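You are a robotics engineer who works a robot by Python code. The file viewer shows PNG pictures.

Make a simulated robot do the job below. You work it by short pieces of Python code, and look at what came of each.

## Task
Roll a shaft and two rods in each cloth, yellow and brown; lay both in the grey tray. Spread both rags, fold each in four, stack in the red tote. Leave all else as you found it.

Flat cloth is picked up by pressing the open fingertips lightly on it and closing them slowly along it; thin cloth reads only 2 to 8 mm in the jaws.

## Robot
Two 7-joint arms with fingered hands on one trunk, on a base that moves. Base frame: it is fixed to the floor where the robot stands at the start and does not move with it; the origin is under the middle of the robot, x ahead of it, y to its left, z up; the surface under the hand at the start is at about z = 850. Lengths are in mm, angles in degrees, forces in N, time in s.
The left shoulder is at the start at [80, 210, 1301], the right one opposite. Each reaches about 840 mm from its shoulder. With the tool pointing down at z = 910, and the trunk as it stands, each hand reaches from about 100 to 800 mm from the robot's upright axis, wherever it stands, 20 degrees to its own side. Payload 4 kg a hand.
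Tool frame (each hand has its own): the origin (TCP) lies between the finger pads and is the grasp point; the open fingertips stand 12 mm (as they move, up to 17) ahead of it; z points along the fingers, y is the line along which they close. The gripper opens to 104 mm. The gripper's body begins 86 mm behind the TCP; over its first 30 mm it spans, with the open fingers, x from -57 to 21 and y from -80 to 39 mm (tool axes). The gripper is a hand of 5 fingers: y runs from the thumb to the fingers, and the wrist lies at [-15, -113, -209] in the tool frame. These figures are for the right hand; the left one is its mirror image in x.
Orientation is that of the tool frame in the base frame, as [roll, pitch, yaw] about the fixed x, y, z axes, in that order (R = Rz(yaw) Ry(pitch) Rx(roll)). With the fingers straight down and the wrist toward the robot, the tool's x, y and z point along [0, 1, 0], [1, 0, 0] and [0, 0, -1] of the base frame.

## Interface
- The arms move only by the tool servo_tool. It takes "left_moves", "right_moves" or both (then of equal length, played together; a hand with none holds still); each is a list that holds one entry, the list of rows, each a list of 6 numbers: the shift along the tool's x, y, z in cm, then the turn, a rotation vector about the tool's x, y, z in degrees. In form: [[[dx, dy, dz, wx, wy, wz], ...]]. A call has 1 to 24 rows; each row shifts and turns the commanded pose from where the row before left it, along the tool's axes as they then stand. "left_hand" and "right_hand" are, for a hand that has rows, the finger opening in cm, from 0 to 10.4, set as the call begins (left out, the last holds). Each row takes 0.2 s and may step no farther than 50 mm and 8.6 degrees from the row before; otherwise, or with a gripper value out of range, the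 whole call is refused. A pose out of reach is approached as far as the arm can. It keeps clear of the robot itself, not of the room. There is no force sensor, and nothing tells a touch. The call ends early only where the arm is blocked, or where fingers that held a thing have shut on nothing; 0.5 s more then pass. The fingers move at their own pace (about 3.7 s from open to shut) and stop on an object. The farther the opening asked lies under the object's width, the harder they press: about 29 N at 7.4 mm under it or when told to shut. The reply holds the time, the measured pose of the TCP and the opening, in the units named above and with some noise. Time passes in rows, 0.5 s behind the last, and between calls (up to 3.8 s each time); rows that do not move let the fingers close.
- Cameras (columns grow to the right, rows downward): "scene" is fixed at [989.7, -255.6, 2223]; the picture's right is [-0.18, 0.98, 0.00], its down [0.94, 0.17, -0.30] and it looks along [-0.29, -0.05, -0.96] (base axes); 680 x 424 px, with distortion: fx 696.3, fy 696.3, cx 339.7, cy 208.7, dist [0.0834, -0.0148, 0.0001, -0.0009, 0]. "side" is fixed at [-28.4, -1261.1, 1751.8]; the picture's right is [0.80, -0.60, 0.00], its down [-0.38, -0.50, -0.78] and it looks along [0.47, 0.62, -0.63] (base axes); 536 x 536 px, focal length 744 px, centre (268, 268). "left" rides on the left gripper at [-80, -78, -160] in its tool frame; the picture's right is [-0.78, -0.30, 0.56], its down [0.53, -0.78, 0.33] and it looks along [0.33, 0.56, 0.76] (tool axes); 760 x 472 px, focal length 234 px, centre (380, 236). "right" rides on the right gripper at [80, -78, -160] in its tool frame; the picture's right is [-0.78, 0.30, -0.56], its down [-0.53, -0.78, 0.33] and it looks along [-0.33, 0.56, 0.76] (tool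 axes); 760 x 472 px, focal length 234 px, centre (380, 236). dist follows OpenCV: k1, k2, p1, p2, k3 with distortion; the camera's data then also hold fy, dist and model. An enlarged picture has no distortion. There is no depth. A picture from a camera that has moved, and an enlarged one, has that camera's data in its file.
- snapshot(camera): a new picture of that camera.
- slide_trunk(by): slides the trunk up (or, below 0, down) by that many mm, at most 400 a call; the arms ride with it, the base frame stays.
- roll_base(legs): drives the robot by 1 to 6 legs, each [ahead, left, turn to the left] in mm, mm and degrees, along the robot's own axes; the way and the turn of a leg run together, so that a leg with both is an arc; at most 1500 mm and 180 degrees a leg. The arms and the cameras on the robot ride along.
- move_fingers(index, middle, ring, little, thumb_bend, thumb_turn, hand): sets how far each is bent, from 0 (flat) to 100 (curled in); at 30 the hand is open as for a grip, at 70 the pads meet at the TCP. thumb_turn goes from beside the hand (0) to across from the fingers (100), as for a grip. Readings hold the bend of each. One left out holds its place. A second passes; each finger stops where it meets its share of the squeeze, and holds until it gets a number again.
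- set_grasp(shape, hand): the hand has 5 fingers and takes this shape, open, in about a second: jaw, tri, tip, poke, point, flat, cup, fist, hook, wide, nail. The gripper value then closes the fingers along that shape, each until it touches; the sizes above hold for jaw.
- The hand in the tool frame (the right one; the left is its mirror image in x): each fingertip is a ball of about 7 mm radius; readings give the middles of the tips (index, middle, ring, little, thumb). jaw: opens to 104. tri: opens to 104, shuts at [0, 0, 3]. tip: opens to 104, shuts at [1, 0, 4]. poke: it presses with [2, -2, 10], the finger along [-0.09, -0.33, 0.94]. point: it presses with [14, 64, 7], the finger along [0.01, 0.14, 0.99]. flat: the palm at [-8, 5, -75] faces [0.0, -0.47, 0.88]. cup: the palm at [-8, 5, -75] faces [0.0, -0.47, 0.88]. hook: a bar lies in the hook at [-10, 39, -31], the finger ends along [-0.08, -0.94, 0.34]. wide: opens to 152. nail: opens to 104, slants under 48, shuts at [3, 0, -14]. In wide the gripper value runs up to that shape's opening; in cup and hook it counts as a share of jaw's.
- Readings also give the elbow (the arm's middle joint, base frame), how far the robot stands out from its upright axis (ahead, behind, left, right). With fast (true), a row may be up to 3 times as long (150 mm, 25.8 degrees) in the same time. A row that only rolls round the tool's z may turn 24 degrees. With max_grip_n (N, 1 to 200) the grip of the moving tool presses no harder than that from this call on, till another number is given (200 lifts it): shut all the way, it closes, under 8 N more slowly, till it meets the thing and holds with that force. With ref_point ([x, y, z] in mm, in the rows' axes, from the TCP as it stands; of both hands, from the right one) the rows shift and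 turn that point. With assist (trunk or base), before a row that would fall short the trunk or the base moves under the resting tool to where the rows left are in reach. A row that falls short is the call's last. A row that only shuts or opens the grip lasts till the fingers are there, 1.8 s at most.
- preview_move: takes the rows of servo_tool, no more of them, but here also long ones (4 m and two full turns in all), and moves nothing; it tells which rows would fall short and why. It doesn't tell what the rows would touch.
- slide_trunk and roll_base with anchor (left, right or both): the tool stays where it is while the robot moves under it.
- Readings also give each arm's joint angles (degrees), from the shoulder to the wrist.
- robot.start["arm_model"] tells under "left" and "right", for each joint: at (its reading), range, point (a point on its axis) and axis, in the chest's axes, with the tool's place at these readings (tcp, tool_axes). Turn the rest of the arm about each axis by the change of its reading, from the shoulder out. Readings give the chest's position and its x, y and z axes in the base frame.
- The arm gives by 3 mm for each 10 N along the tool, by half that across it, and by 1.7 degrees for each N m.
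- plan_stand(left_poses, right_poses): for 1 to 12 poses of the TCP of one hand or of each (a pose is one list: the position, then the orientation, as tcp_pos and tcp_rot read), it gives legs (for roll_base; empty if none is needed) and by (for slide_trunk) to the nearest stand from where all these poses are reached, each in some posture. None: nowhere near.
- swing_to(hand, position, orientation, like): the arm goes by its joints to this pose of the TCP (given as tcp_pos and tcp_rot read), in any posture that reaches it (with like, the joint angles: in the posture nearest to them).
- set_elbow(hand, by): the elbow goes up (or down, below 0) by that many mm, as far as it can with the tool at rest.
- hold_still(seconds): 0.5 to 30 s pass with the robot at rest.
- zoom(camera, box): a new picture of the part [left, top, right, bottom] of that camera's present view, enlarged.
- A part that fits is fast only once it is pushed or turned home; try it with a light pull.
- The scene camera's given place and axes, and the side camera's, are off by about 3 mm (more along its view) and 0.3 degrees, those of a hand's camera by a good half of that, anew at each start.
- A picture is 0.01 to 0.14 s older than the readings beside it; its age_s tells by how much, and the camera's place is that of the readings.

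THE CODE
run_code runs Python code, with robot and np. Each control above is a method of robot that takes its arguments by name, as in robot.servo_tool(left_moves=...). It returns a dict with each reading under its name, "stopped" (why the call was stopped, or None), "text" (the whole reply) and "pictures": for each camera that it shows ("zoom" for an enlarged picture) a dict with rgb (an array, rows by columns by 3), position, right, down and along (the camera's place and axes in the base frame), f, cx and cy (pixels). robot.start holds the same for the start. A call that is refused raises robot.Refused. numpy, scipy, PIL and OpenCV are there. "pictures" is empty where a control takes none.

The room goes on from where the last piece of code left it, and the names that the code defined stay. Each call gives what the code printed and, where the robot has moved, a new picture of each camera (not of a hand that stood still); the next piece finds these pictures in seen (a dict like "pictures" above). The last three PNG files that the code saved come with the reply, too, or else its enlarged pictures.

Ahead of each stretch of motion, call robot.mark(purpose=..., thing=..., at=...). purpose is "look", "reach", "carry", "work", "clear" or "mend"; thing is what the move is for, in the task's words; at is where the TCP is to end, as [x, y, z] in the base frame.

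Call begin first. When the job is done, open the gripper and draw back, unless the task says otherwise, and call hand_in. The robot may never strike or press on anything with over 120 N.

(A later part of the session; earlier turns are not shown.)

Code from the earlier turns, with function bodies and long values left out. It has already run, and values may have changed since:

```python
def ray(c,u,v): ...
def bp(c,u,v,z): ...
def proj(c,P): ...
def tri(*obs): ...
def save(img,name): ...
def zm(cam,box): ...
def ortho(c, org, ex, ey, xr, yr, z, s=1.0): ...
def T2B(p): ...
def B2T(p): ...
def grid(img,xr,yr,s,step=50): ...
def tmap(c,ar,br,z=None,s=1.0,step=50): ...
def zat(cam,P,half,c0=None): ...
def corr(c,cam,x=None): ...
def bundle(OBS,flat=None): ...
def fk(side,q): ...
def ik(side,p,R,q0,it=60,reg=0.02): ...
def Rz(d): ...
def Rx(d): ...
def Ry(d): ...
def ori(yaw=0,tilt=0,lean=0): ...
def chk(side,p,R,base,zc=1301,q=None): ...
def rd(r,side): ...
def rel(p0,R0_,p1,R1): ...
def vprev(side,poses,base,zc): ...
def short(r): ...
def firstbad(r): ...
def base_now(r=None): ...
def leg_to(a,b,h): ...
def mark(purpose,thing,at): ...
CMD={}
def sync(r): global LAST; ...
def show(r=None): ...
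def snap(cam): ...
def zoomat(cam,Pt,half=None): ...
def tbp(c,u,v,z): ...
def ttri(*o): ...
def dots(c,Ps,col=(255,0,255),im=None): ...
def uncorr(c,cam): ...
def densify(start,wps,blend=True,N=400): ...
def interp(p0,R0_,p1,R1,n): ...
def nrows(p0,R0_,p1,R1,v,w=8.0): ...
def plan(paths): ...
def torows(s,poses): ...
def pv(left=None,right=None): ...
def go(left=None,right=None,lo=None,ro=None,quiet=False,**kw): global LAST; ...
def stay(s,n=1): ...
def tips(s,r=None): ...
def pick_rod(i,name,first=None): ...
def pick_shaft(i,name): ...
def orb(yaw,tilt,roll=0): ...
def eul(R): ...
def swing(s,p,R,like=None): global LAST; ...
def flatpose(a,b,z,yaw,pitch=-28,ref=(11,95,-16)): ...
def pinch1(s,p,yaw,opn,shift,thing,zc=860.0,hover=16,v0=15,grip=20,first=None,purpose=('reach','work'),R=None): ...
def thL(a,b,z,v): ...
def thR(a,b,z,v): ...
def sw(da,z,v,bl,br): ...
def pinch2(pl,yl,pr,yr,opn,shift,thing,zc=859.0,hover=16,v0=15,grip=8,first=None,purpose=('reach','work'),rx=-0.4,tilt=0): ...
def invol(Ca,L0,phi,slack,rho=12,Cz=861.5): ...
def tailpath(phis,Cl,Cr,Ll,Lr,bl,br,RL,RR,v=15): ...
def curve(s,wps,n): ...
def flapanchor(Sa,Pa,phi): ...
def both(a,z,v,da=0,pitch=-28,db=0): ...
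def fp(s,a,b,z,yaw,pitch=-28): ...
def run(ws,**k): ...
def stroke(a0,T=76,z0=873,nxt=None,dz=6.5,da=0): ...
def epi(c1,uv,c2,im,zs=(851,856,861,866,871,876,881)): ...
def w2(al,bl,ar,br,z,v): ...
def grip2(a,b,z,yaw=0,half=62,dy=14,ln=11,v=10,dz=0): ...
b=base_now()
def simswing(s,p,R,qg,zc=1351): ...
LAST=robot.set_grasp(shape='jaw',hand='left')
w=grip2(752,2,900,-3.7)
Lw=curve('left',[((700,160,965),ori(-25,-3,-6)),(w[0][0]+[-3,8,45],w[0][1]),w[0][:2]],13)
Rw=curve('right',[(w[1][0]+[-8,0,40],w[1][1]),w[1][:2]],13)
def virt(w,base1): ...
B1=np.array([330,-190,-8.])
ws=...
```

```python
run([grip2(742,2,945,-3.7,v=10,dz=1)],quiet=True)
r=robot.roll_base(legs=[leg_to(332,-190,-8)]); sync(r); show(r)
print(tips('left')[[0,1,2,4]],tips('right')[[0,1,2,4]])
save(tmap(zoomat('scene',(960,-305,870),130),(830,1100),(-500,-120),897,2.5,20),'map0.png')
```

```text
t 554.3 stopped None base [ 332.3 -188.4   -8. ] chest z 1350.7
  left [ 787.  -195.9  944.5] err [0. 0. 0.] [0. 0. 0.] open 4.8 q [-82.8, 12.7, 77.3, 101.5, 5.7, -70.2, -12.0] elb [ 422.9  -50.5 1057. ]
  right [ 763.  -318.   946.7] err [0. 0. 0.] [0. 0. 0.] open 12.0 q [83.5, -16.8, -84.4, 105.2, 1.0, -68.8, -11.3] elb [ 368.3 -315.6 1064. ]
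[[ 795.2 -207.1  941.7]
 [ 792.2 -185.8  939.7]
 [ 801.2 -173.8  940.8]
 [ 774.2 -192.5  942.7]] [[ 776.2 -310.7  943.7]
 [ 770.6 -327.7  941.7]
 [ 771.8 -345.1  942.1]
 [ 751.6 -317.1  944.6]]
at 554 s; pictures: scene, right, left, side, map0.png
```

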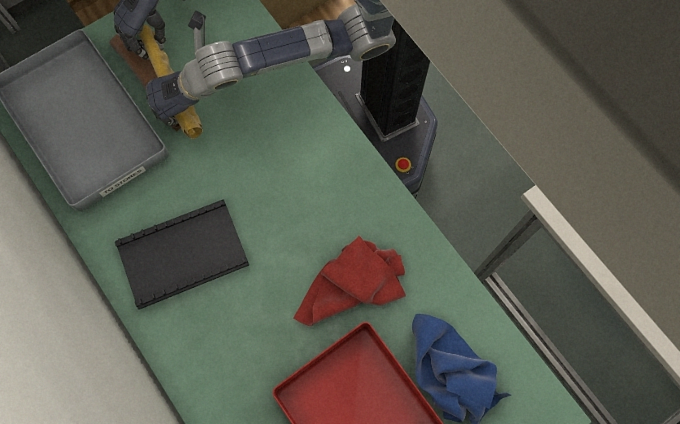

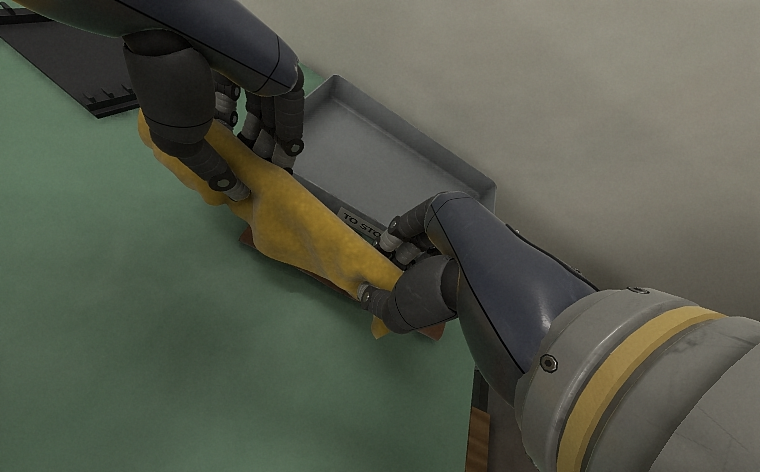

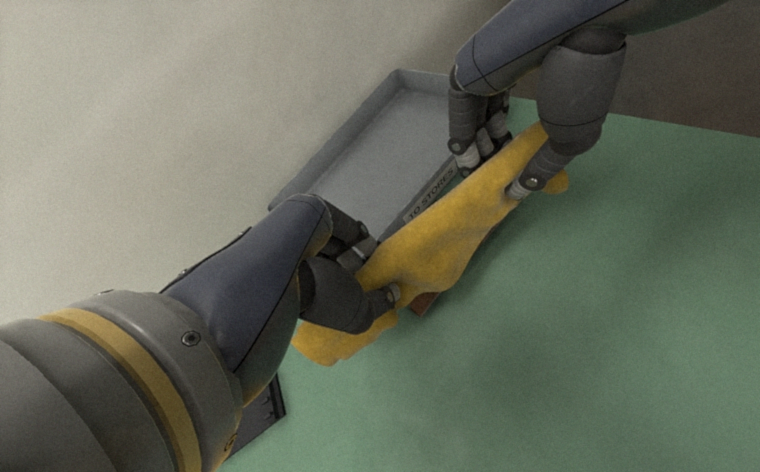

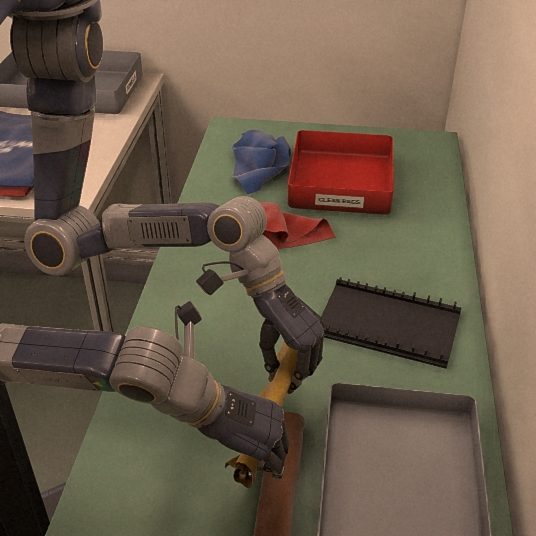

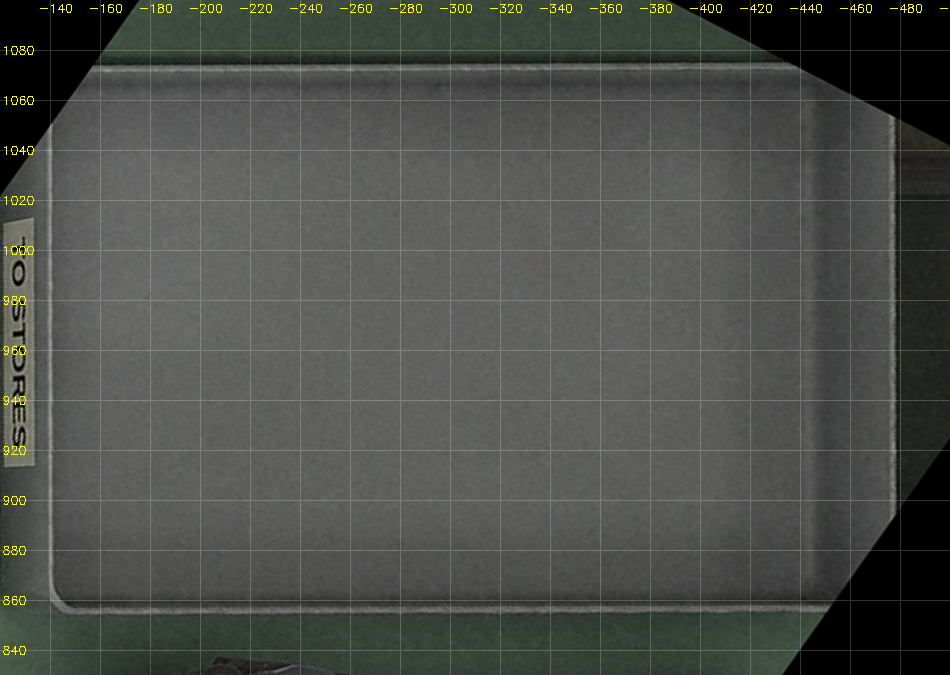

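```python
def rigid_setup():
    pl,Rl=CMD['left']; pr,Rr=CMD['right']; c=(pl+pr)/2; d=pl-pr; y=np.degrees(np.arctan2(-d[0],d[1]))
    def f(a,b,z,yaw,v=10,tilt=0):
        Q=Rz(yaw)@Ry(tilt)@Rz(-y); cc=np.array([a,b,z],float)
        return ((cc+Q@(pl-c),Q@Rl,v),(cc+Q@(pr-c),Q@Rr,v))
    return f,c,y
rg,c,y=rigid_setup(); print(c,y)
def rcurve(f,pts,n):
    P=np.array(pts,float); X=P*[1,1,1,3]
    for _ in range(4): X=np.vstack([X[:1],np.stack([.75*X[:-1]+.25*X[1:],.25*X[:-1]+.75*X[1:]],1).reshape(-1,4)[1:-1],X[-1:]])
    d=np.r_[0,np.cumsum(np.linalg.norm(np.diff(X,axis=0),axis=1)+1e-9)]; u=np.arange(1,n+1)/n; u=0.45*u+0.55*(3*u**2-2*u**3)
    Y=np.stack([np.interp(u*d[-1],d,X[:,k]) for k in range(4)],1)/[1,1,1,3]
    return [f(*yy,v=-1) for yy in Y]
ws=rcurve(rg,[(*c,y),(860,-305,952,-4),(1005,-320,950,0),(1012,-320,903,0)],17)
ws2=[rg(1008,-320,890,0,6),rg(1000,-320,878,0,5),rg(992,-320,869,0,4)]
assert pv([w[0] for w in ws+ws2],[w[1] for w in ws+ws2])
run(ws)
save(zoomat('side',(1000,-380,890),50)['rgb'],'side.png'); save(zoomat('scene',(1000,-200,890),40)['rgb'],'end.png')
```

```text
[ 775.  -257.   945.6] -11.113584577515285
preview: right hand would fall short: row 4, 5, 6, 7, 8, 9, 10, 11, 12, 13, 14, 15 (row 4: joint 1 at its end (1 is at the shoulder); short by 14.0 mm and 1.0 degrees; another posture of the arm reaches the last pose; with assist the robot looks for a place from which the rows are in reach)
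Traceback (most recent call last):
  File "code150", line 17, in <module>
    assert pv([w[0] for w in ws+ws2],[w[1] for w in ws+ws2])
           ~~^^^^^^^^^^^^^^^^^^^^^^^^^^^^^^^^^^^^^^^^^^^^^^^
AssertionError
at 554 s; pictures: scene, side
```

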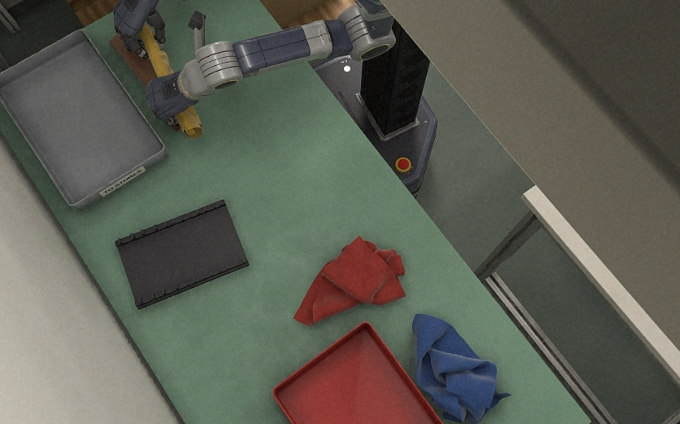

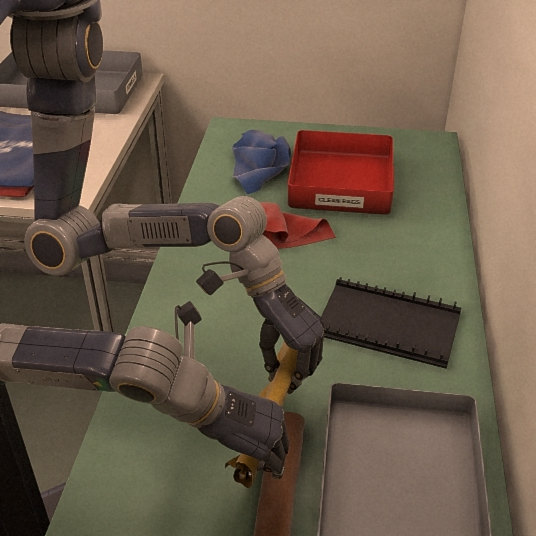

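```python
for pts in ([(*c,y),(770,-330,950,-3),(900,-328,952,0),(1005,-320,950,0),(1012,-320,903,0)],
            [(*c,y),(745,-335,950,-3),(900,-335,952,0),(1005,-320,950,0),(1012,-320,903,0)],
            [(*c,y),(760,-345,950,-11),(900,-345,952,-6),(1005,-320,950,0),(1012,-320,903,0)]):
    ws=rcurve(rg,pts,20)
    ok=pv([w[0] for w in ws+ws2],[w[1] for w in ws+ws2])
    if ok: break
print(ok,pts)
```

```text
preview: right hand would fall short: row 5, 6, 7, 8, 9, 10, 11, 12, 13, 14, 15, 16, 17 (row 5: joint 1 at its end (1 is at the shoulder); short by 11.0 mm and 1.0 degrees; another posture of the arm reaches the last pose; with assist the robot looks for a place from which the rows are in reach)
preview: every row is in reach
True [(np.float64(774.9771152681562), np.float64(-256.9539322731739), np.float64(945.6), np.float64(-11.113584577515285)), (745, -335, 950, -3), (900, -335, 952, 0), (1005, -320, 950, 0), (1012, -320, 903, 0)]
at 554 s; pictures: scene, side
```

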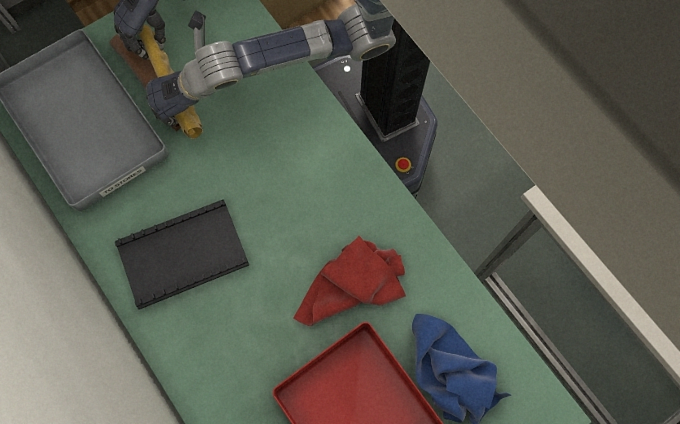

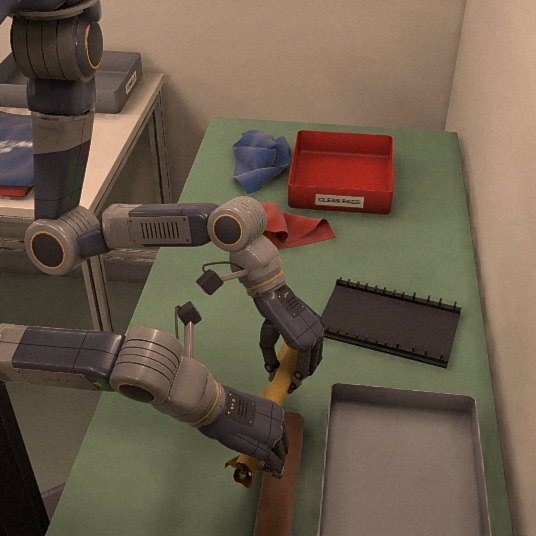

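```python
ws=rcurve(rg,[(*c,y),(735,-335,950,-3),(900,-337,952,0),(1005,-320,950,0),(1012,-320,905,0)],21)
assert pv([w[0] for w in ws+ws2],[w[1] for w in ws+ws2])
run(ws)
save(zoomat('side',(1000,-350,890),50)['rgb'],'side.png'); save(zoomat('scene',(1000,-200,890),40)['rgb'],'end.png')
```

```text
preview: every row is in reach
t 560.0 stopped None base [ 332.2 -188.3   -8. ] chest z 1351.0
  left [1011.2 -257.1  904.5] err [-0.8  0.7  0.6] [-0.  -0.1 -0.1] open 3.3 q [-30.0, 52.5, 53.3, 36.1, -23.1, -42.2, -10.8] elb [ 614.7 -142.9 1159. ]
  right [1012.2 -382.   906.3] err [0.2 0.2 0.2] [ 0.   0.  -0.1] open 12.0 q [8.4, 57.6, -50.7, 23.8, 66.6, -40.6, -20.8] elb [ 618.3 -488.1 1180. ]
at 561 s; pictures: scene, right, left, side, side.png, end.png
```

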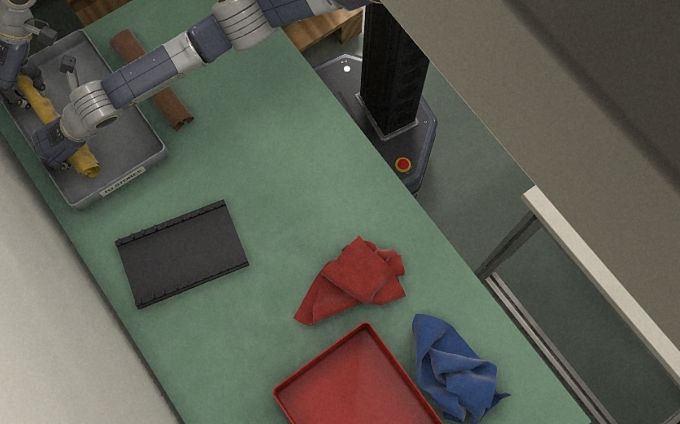

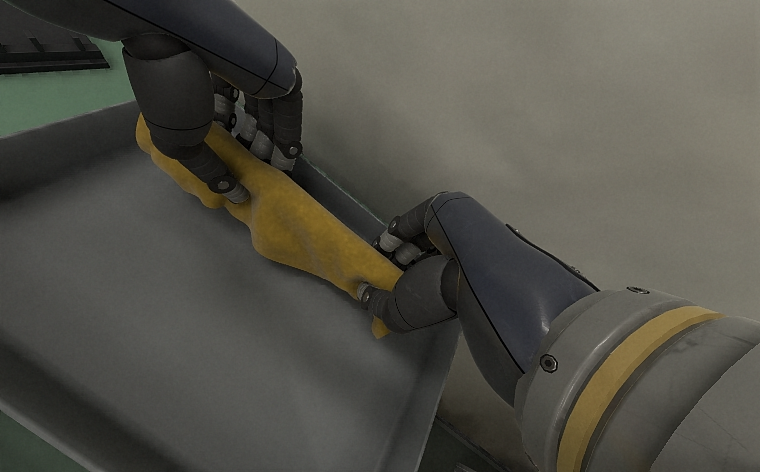

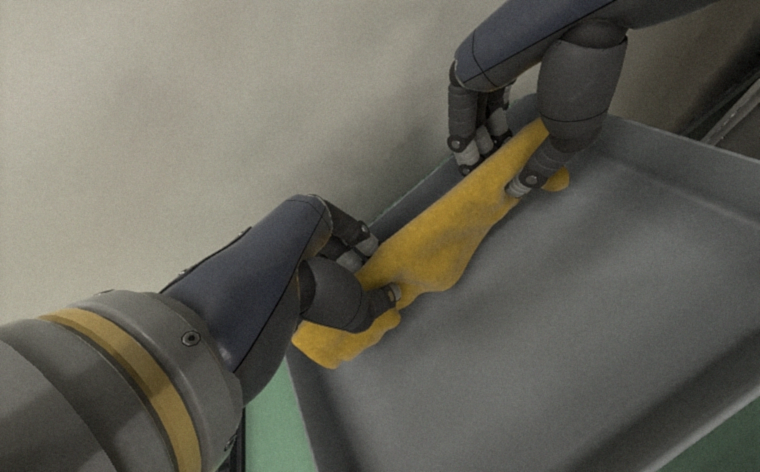

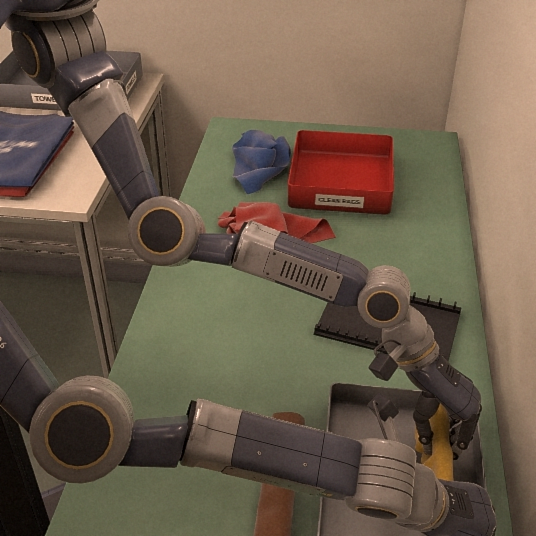

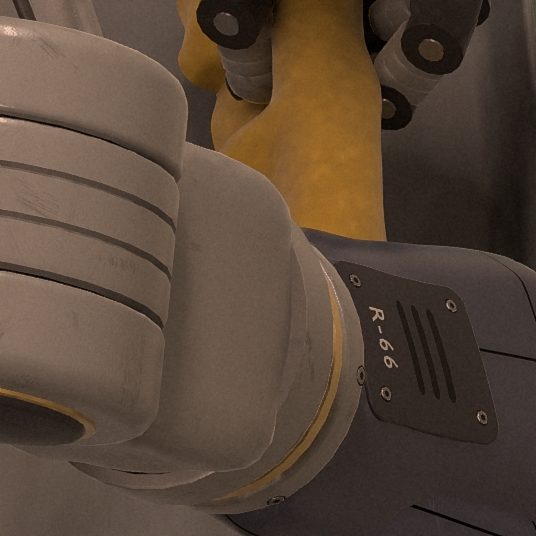

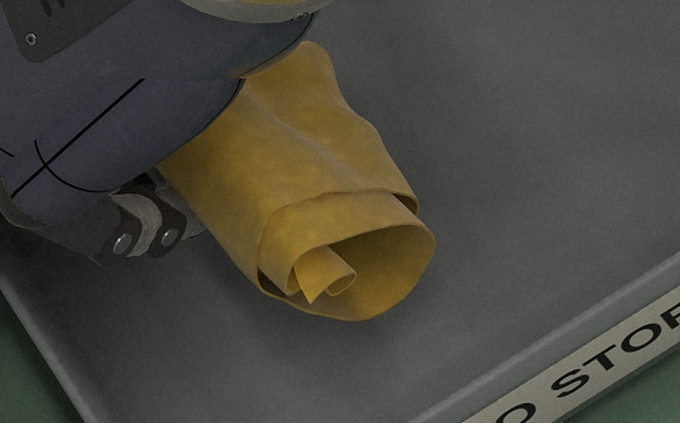

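```python
run([rg(1011,-320,884,0,7),rg(1004,-320,876,0,4),rg(996,-320,869,0,4)])
print(tips('left')[[0,1,2,4]],tips('right')[[0,1,2,4]])
save(zoomat('scene',(1000,-200,870),40)['rgb'],'end0.png')
mark('clear','yellow roll',rg(980,-320,950,0)[1][0])
run([rg(996,-320,868,0,-9)],lo=50,ro=50,quiet=True); print(LAST['left_opening'],LAST['right_opening'])
r=run([rg(996,-320,890,0,8),rg(975,-320,945,0,18)])
if r['stopped']: sync(r)
save(zoomat('scene',(1000,-200,870),40)['rgb'],'end.png'); save(snap('right')['rgb'],'right.png')
```

```text
t 563.5 stopped None base [ 332.3 -188.2   -8. ] chest z 1351.2
  left [ 997.7 -257.1  876. ] err [1.7 0.7 8.1] [ 0.  -0.6 -0.2] open 3.0 q [-30.2, 49.7, 53.1, 34.0, -21.4, -37.7, -11.2] elb [ 607.7 -137.2 1148. ]
  right [ 995.  -381.8  873.9] err [-1.   0.4  3.8] [ 0.  -0.2 -0.1] open 12.0 q [8.2, 54.0, -49.2, 22.5, 67.3, -37.3, -24.6] elb [ 607.8 -484.4 1165. ]
[[1007.  -267.3  872.2]
 [1000.7 -246.3  871.1]
 [1007.5 -232.7  872.5]
 [ 984.9 -257.9  873.8]] [[1006.6 -372.1  870.9]
 [1004.4 -389.8  868.9]
 [1008.9 -405.5  869.3]
 [ 983.2 -382.2  873.7]]
50.1 49.8
t 569.3 stopped None base [ 332.2 -188.3   -8. ] chest z 1351.3
  left [ 974.2 -257.5  944.8] err [-0.8  0.3  0.9] [-0.1 -0.1  0.1] open 50.4 q [-40.3, 47.8, 54.9, 55.7, -20.2, -53.5, -10.6] elb [ 573.4 -159.3 1141. ]
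  right [ 973.4 -382.   946.3] err [-1.6  0.2  0.2] [ 0. -0. -0.] open 49.8 q [21.1, 52.4, -57.6, 49.1, 56.1, -48.9, -4.8] elb [ 579.5 -531.4 1160. ]
at 569 s; pictures: scene, right, left, side, end0.png, end.png, right.png
```

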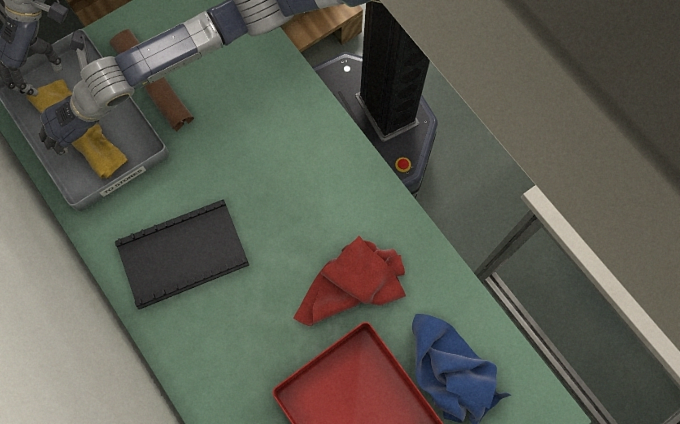

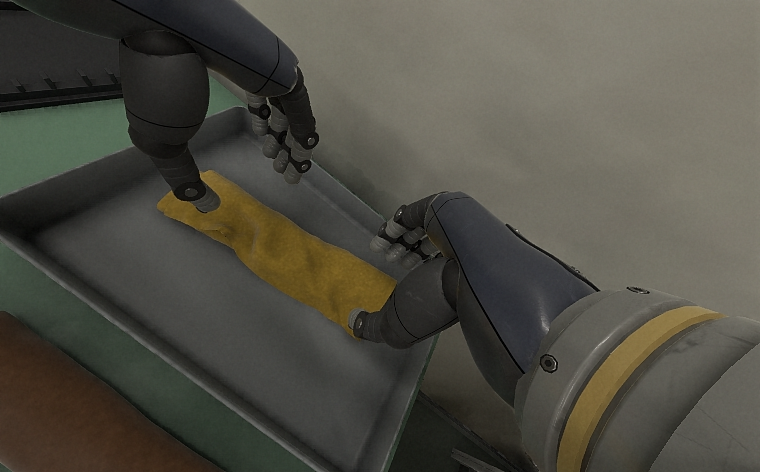

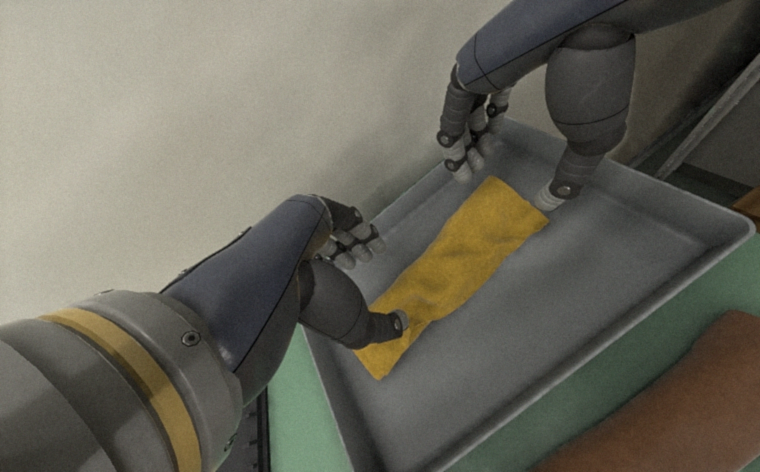

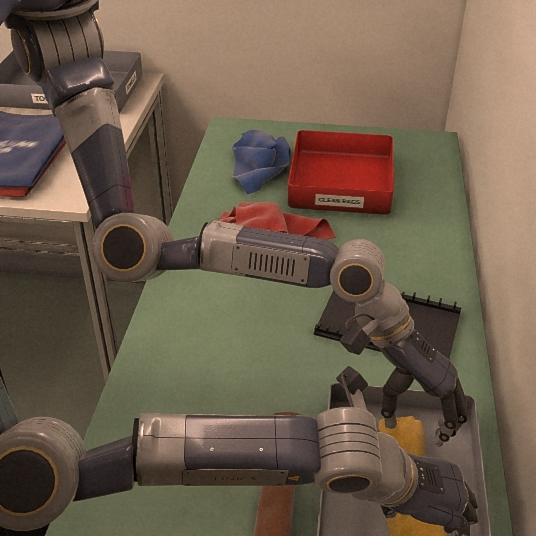

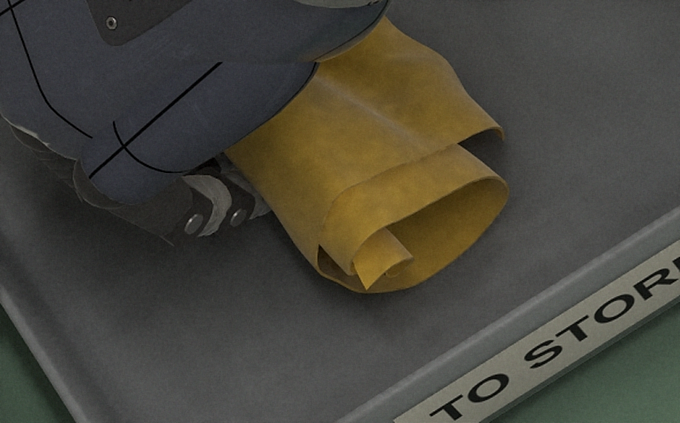

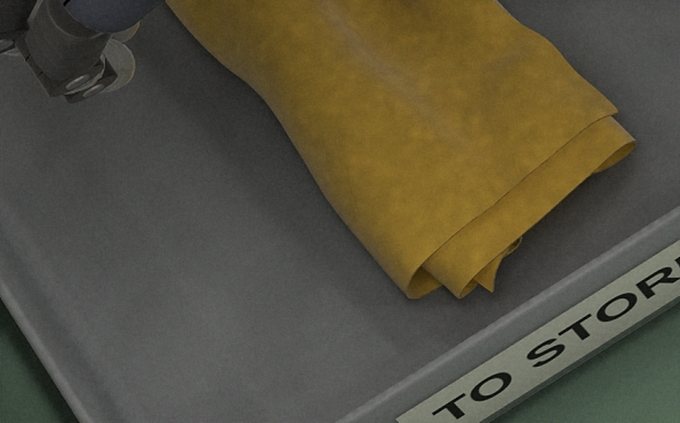

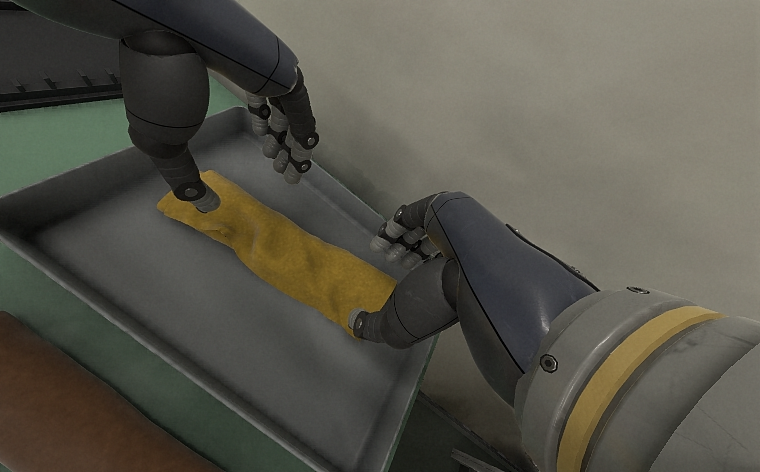

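```python
def grip2(a,b,z,yaw=0,half=62,dy=13,ln=12,v=10,dz=0,tilt=0):
    d=Rz(yaw)@np.array([0,half,0.]); c=np.array([a,b,z],float); T=Rz(yaw)@Ry(tilt)@Rz(-yaw)
    return ((c+d-[0,0,dz],T@ori(yaw-dy,0,-ln),v),(c-d+[0,0,dz],T@ori(yaw+dy,0,ln),v))
w=grip2(790,-313,905,0,tilt=-6)
mark('reach','brown roll',grip2(794,-313,863,0)[1][0])
Lw=curve('left',[(w[0][0]+[90,0,55],w[0][1]),(w[0][0]+[0,0,45],w[0][1]),w[0][:2]],12); Rw=curve('right',[(w[1][0]+[90,0,55],w[1][1]),(w[1][0]+[0,0,45],w[1][1]),w[1][:2]],12)
assert pv(Lw,Rw)
go(left=Lw,right=Rw)
print(tips('left'),tips('right'))
save(tmap(zoomat('scene',(960,-305,870),130),(830,1100),(-500,-120),897,2.5,20),'map0.png')
save(tmap(zoomat('scene',(990,-305,865),100),(920,1060),(-470,-150),862,3.2,10),'map1.png')
save(zoomat('side',(985,-330,865),60)['rgb'],'side.png')
```

```text
preview: every row is in reach
t 572.9 stopped None base [ 332.2 -188.3   -8. ] chest z 1350.9
  left [ 789.7 -250.8  905.3] err [-0.3  0.2  0.3] [-0.2  0.  -0. ] open 50.4 q [-91.3, 5.0, 65.1, 92.6, -11.8, -51.1, 26.0] elb [ 422.1   -3.8 1051. ]
  right [ 788.9 -374.1  905.2] err [-1.1  0.9  0.2] [ 0.   0.4 -0.1] open 49.8 q [73.6, 8.9, -79.1, 92.8, 30.9, -56.1, -17.6] elb [ 372.7 -449.2 1054. ]
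[[ 819.3 -264.   906.2]
 [ 823.9 -248.7  902.4]
 [ 828.7 -231.9  903.6]
 [ 831.8 -215.4  913.4]
 [ 758.1 -243.6  898.8]] [[ 819.  -360.1  905.5]
 [ 823.6 -376.4  902.1]
 [ 826.5 -393.9  902.9]
 [ 831.1 -408.8  912.7]
 [ 756.6 -380.9  899.1]]
at 573 s; pictures: scene, right, left, side, map0.png, map1.png, side.png
```

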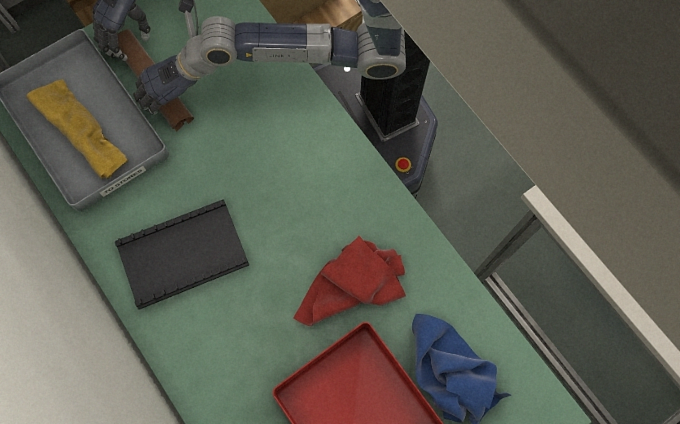

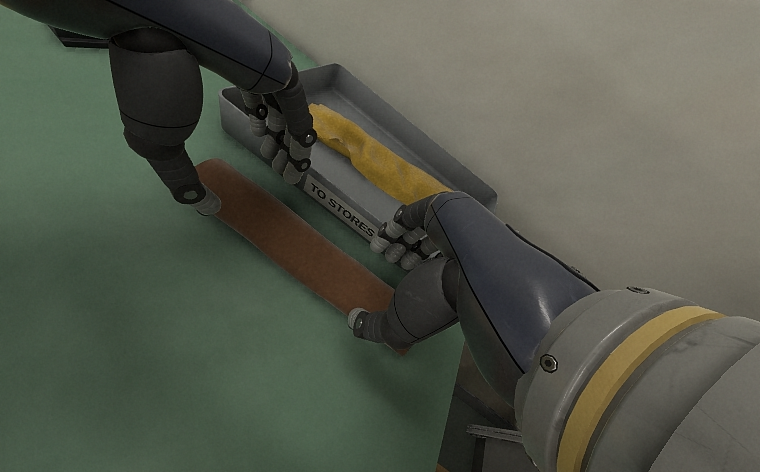

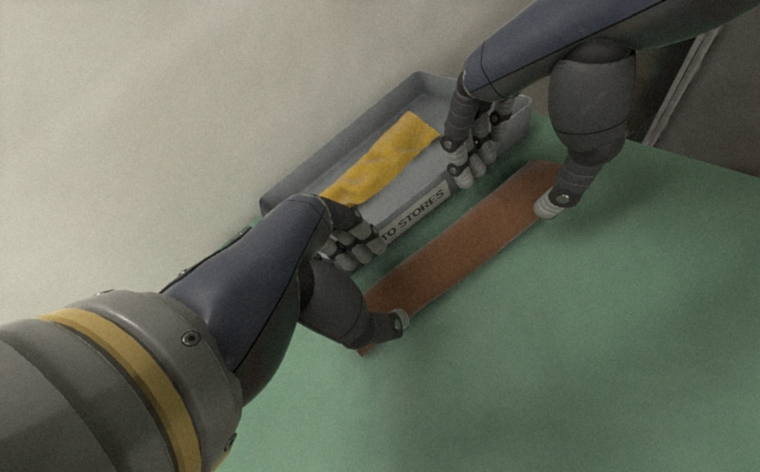

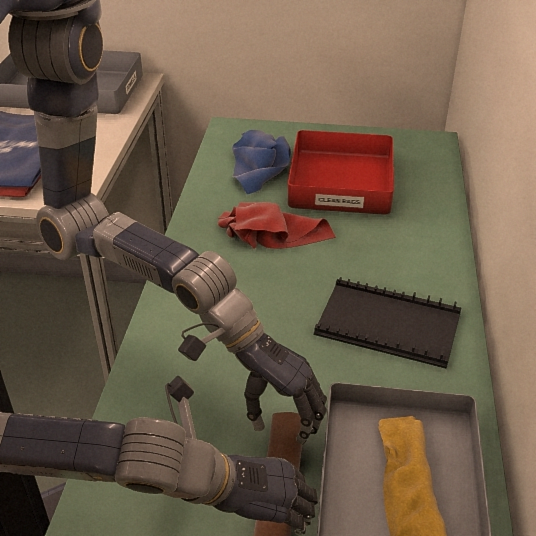

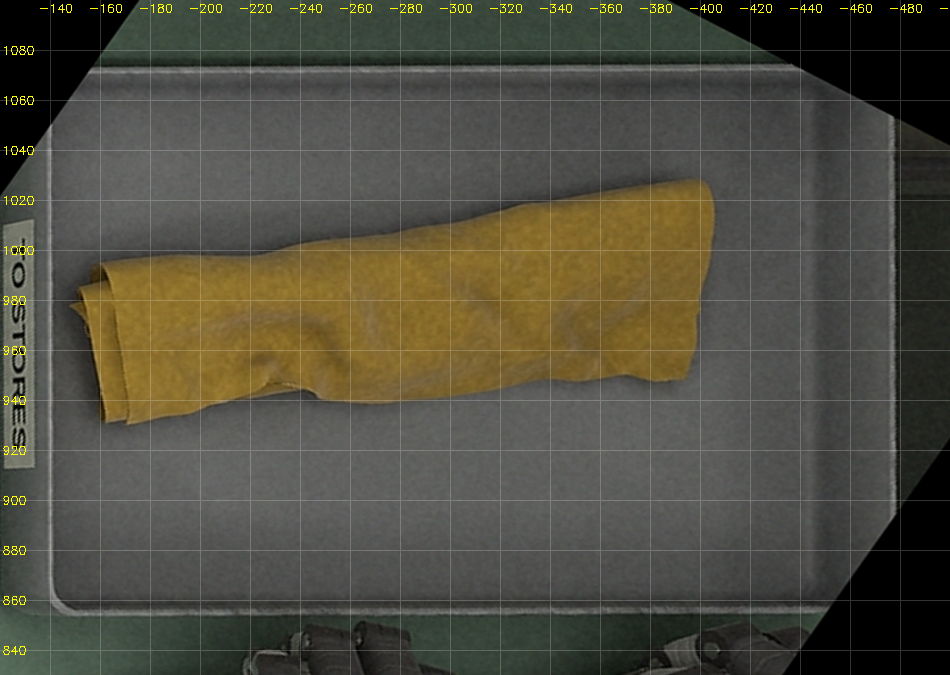

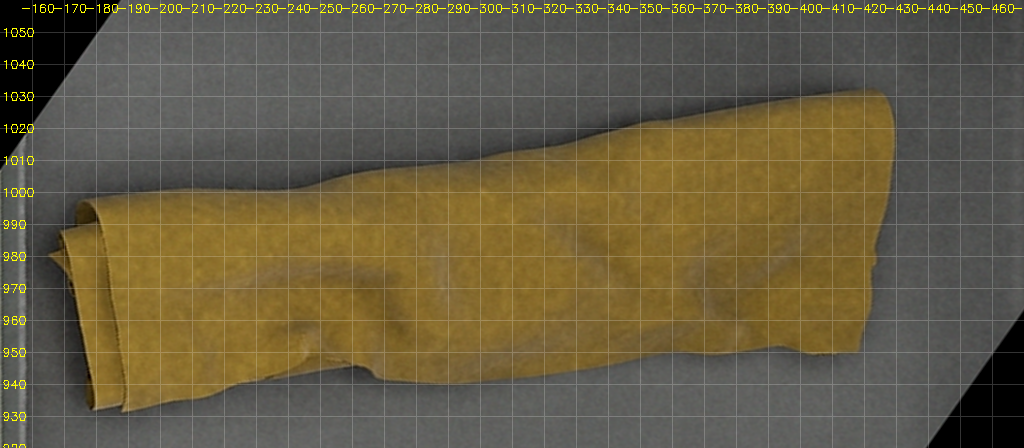

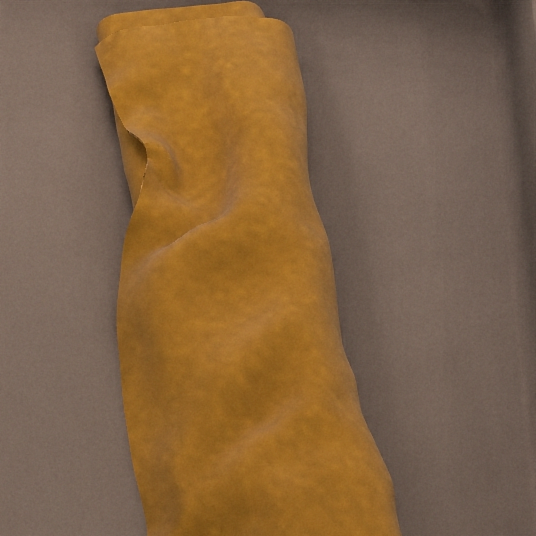

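```python
run([grip2(793,-313,882,0,tilt=-6,v=9),grip2(795,-313,870,0,tilt=-6,v=5),grip2(795,-313,864.3,0,tilt=-5,v=3)])
print(tips('left')[[0,1,2,4]],tips('right')[[0,1,2,4]])
save(zoomat('side',(800,-260,875),50)['rgb'],'side0.png')
run([grip2(793,-313,863.3,0,tilt=0,v=-5),grip2(793,-313,863.3,0,v=-4)],lo=11,ro=11,max_grip_n=16,quiet=True)
print(LAST['left_opening'],LAST['right_opening']); print(tips('left')[[0,1,2,4]],tips('right')[[0,1,2,4]])
save(zoomat('scene',(795,-200,870),36)['rgb'],'end0.png')
```

```text
t 575.0 stopped None base [ 332.2 -188.3   -8. ] chest z 1350.3
  left [ 793.3 -251.5  865.4] err [-1.7 -0.5  1.1] [-0.1 -0.2 -0.2] open 50.1 q [-89.2, 6.1, 65.2, 84.8, -11.6, -44.4, 24.8] elb [ 421.3  -10.2 1051. ]
  right [ 793.2 -374.7  865.4] err [-1.8  0.3  1.1] [-0.   0.  -0.1] open 49.8 q [70.7, 11.2, -79.8, 84.8, 33.5, -49.0, -18.3] elb [ 376.8 -462.1 1055. ]
[[ 822.9 -264.8  865.9]
 [ 827.3 -249.2  862.7]
 [ 832.3 -233.3  863.6]
 [ 761.6 -244.2  859.3]] [[ 823.2 -360.8  865.4]
 [ 827.8 -377.   861.9]
 [ 830.7 -394.6  862.7]
 [ 760.8 -381.6  859.7]]
19.2 18.6
[[ 808.3 -260.9  862.7]
 [ 809.  -244.4  859.7]
 [ 809.5 -226.1  860.4]
 [ 778.6 -250.8  864. ]] [[ 808.2 -364.6  864. ]
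 [ 808.5 -381.5  861. ]
 [ 809.2 -398.2  860.1]
 [ 777.6 -375.3  865.7]]
at 577 s; pictures: scene, right, left, side, side0.png, end0.png
```

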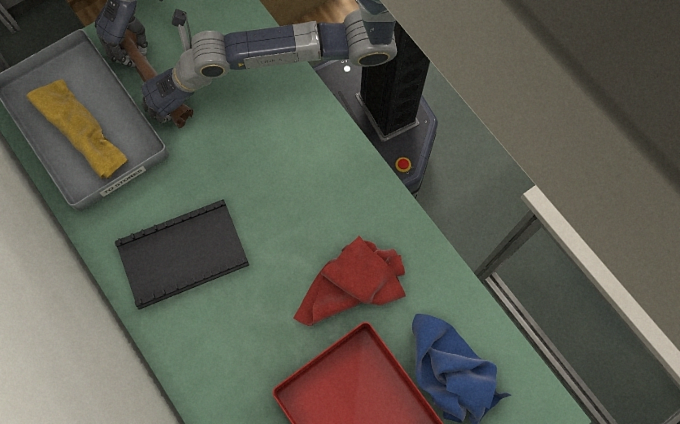

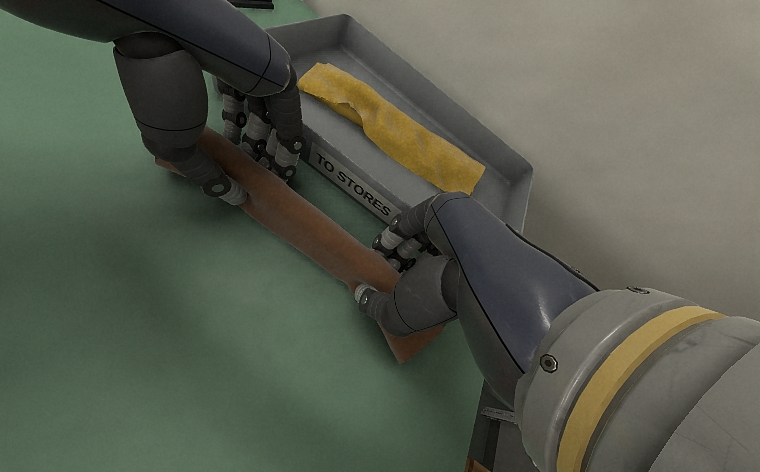

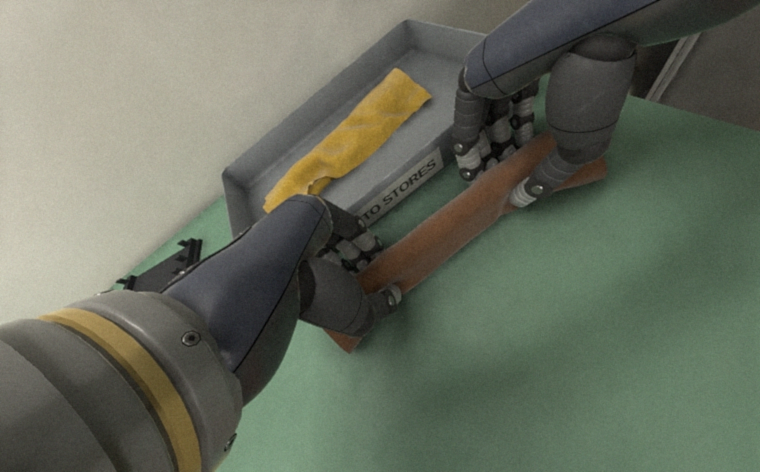

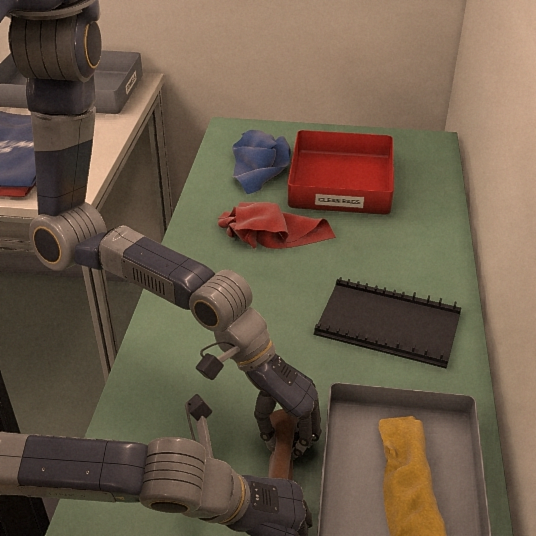

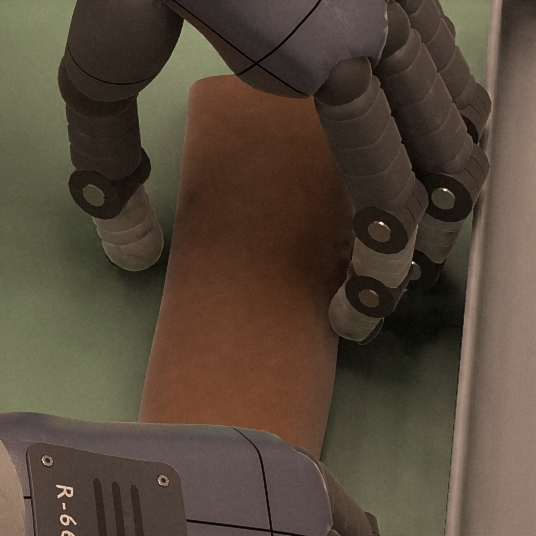

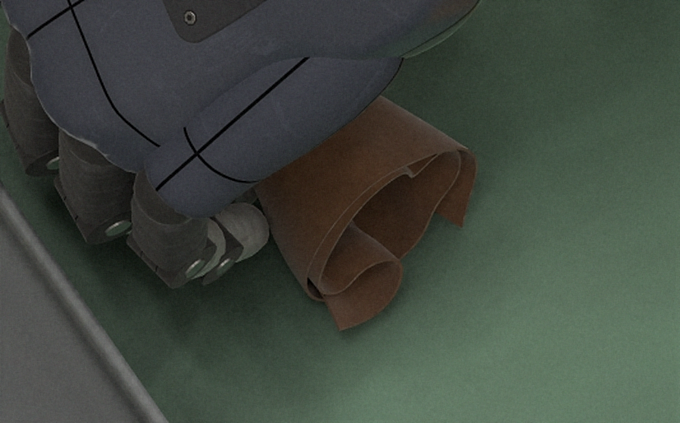

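```python
mark('carry','brown roll',grip2(900,-308,872)[1][0])
run([grip2(792,-313,875,0,v=4),grip2(788,-313,897,0,v=7)])
print(tips('left')[[0,1,2,4]],tips('right')[[0,1,2,4]])
save(zoomat('scene',(790,-200,895),36)['rgb'],'end0.png'); save(zoomat('left',(790,-320,890),190)['rgb'],'left.png')
```

```text
t 579.4 stopped None base [ 332.2 -188.3   -8. ] chest z 1350.9
  left [ 788.  -251.6  897.4] err [-0.  -0.6  0.4] [ 0.3 -0.1  0.3] open 12.6 q [-83.0, 10.1, 62.1, 90.3, -9.3, -56.4, 19.6] elb [ 424.6  -32.1 1054. ]
  right [ 786.9 -374.6  896.9] err [-1.1  0.4 -0.1] [ 0.2  0.  -0.2] open 17.1 q [64.9, 15.7, -76.6, 90.1, 32.7, -58.6, -8.8] elb [ 390.  -484.2 1061. ]
[[ 803.1 -262.2  894.2]
 [ 801.2 -244.   891.8]
 [ 804.  -227.6  891.3]
 [ 775.4 -251.1  895.8]] [[ 802.1 -365.   894.2]
 [ 801.8 -382.3  891.5]
 [ 801.8 -398.4  889.9]
 [ 773.3 -374.3  895.5]]
at 580 s; pictures: scene, right, left, side, end0.png, left.png
```

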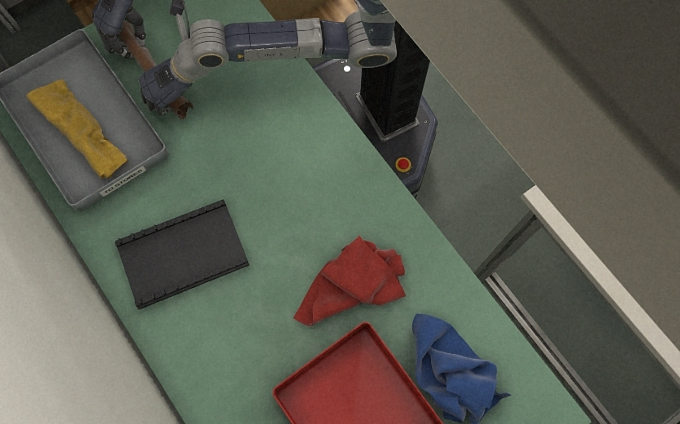

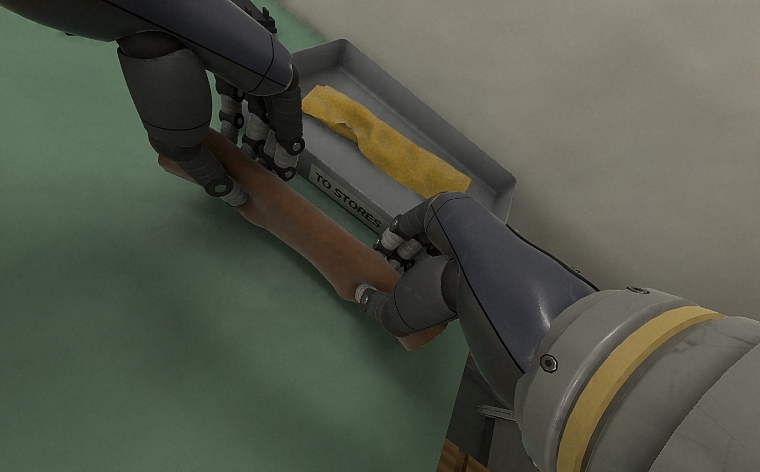

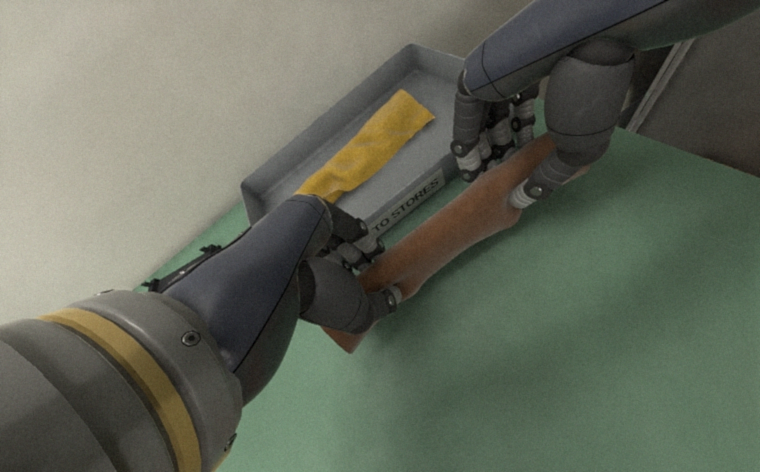

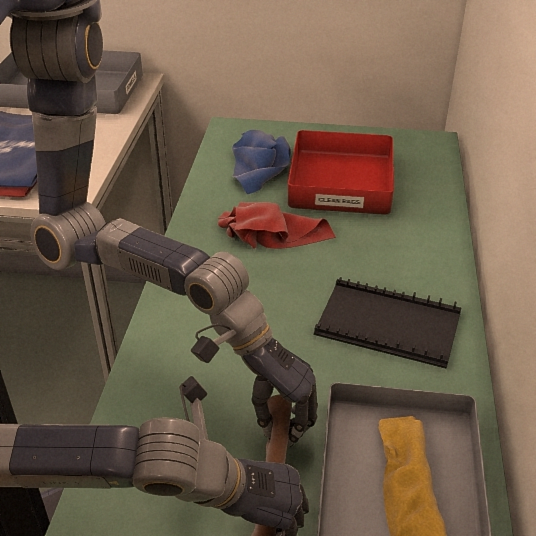

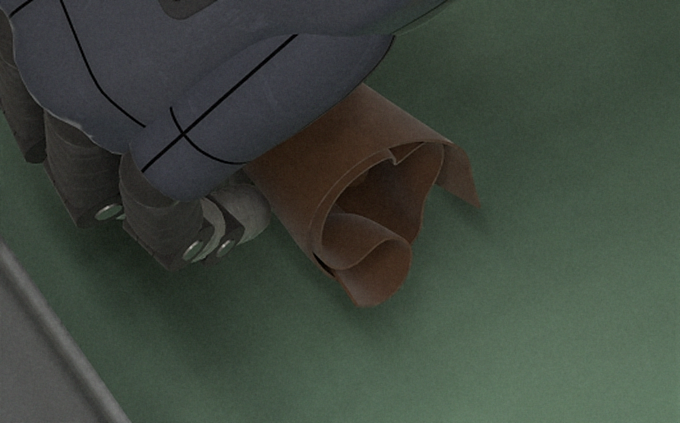

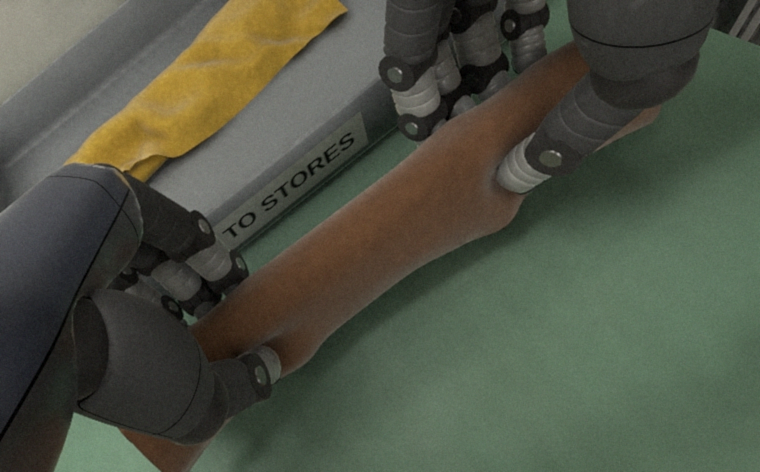

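```python
f=lambda a,b,z,t,v=10: grip2(a,b,z,2,tilt=t,v=v)
g=lambda a,b,z,y,v=-1: grip2(a,b,z,y,tilt=np.interp(a,[790,905],[0,5]),v=v)
ws=rcurve(g,[(788,-313,897,0),(788,-313,945,0),(906,-310,950,2),(908,-310,893,2)],17)
ws2=[f(907,-310,880,5,6),f(903,-310,871,5,3.5)]
assert pv([w[0] for w in ws+ws2],[w[1] for w in ws+ws2])
run(ws+ws2)
print(tips('left')[[0,1,2,4]],tips('right')[[0,1,2,4]])
save(zoomat('scene',(903,-200,870),36)['rgb'],'end0.png'); save(zoomat('left',(903,-320,870),190)['rgb'],'left.png')
```

```text
preview: every row is in reach
t 586.4 stopped None base [ 332.2 -188.3   -8. ] chest z 1351.1
  left [ 900.9 -249.1  872.6] err [ 0.  -1.   1.6] [-0.1 -0.2  0.3] open 11.1 q [-49.3, 34.5, 57.0, 62.4, -13.8, -51.8, -3.1] elb [ 515.8 -133.1 1098. ]
  right [ 904.7 -371.8  871.9] err [-0.4  0.2  0.9] [ 0.1 -0.3 -0.2] open 17.1 q [26.3, 41.2, -60.1, 54.0, 52.0, -48.4, -6.3] elb [ 533.6 -525.8 1119. ]
[[ 914.8 -258.3  867.9]
 [ 913.1 -240.1  865.5]
 [ 915.3 -223.9  865. ]
 [ 881.5 -246.7  871. ]] [[ 919.1 -361.2  867.6]
 [ 919.4 -379.   865.3]
 [ 919.8 -395.1  863.8]
 [ 890.  -373.7  872.3]]
at 586 s; pictures: scene, right, left, side, end0.png, left.png
```

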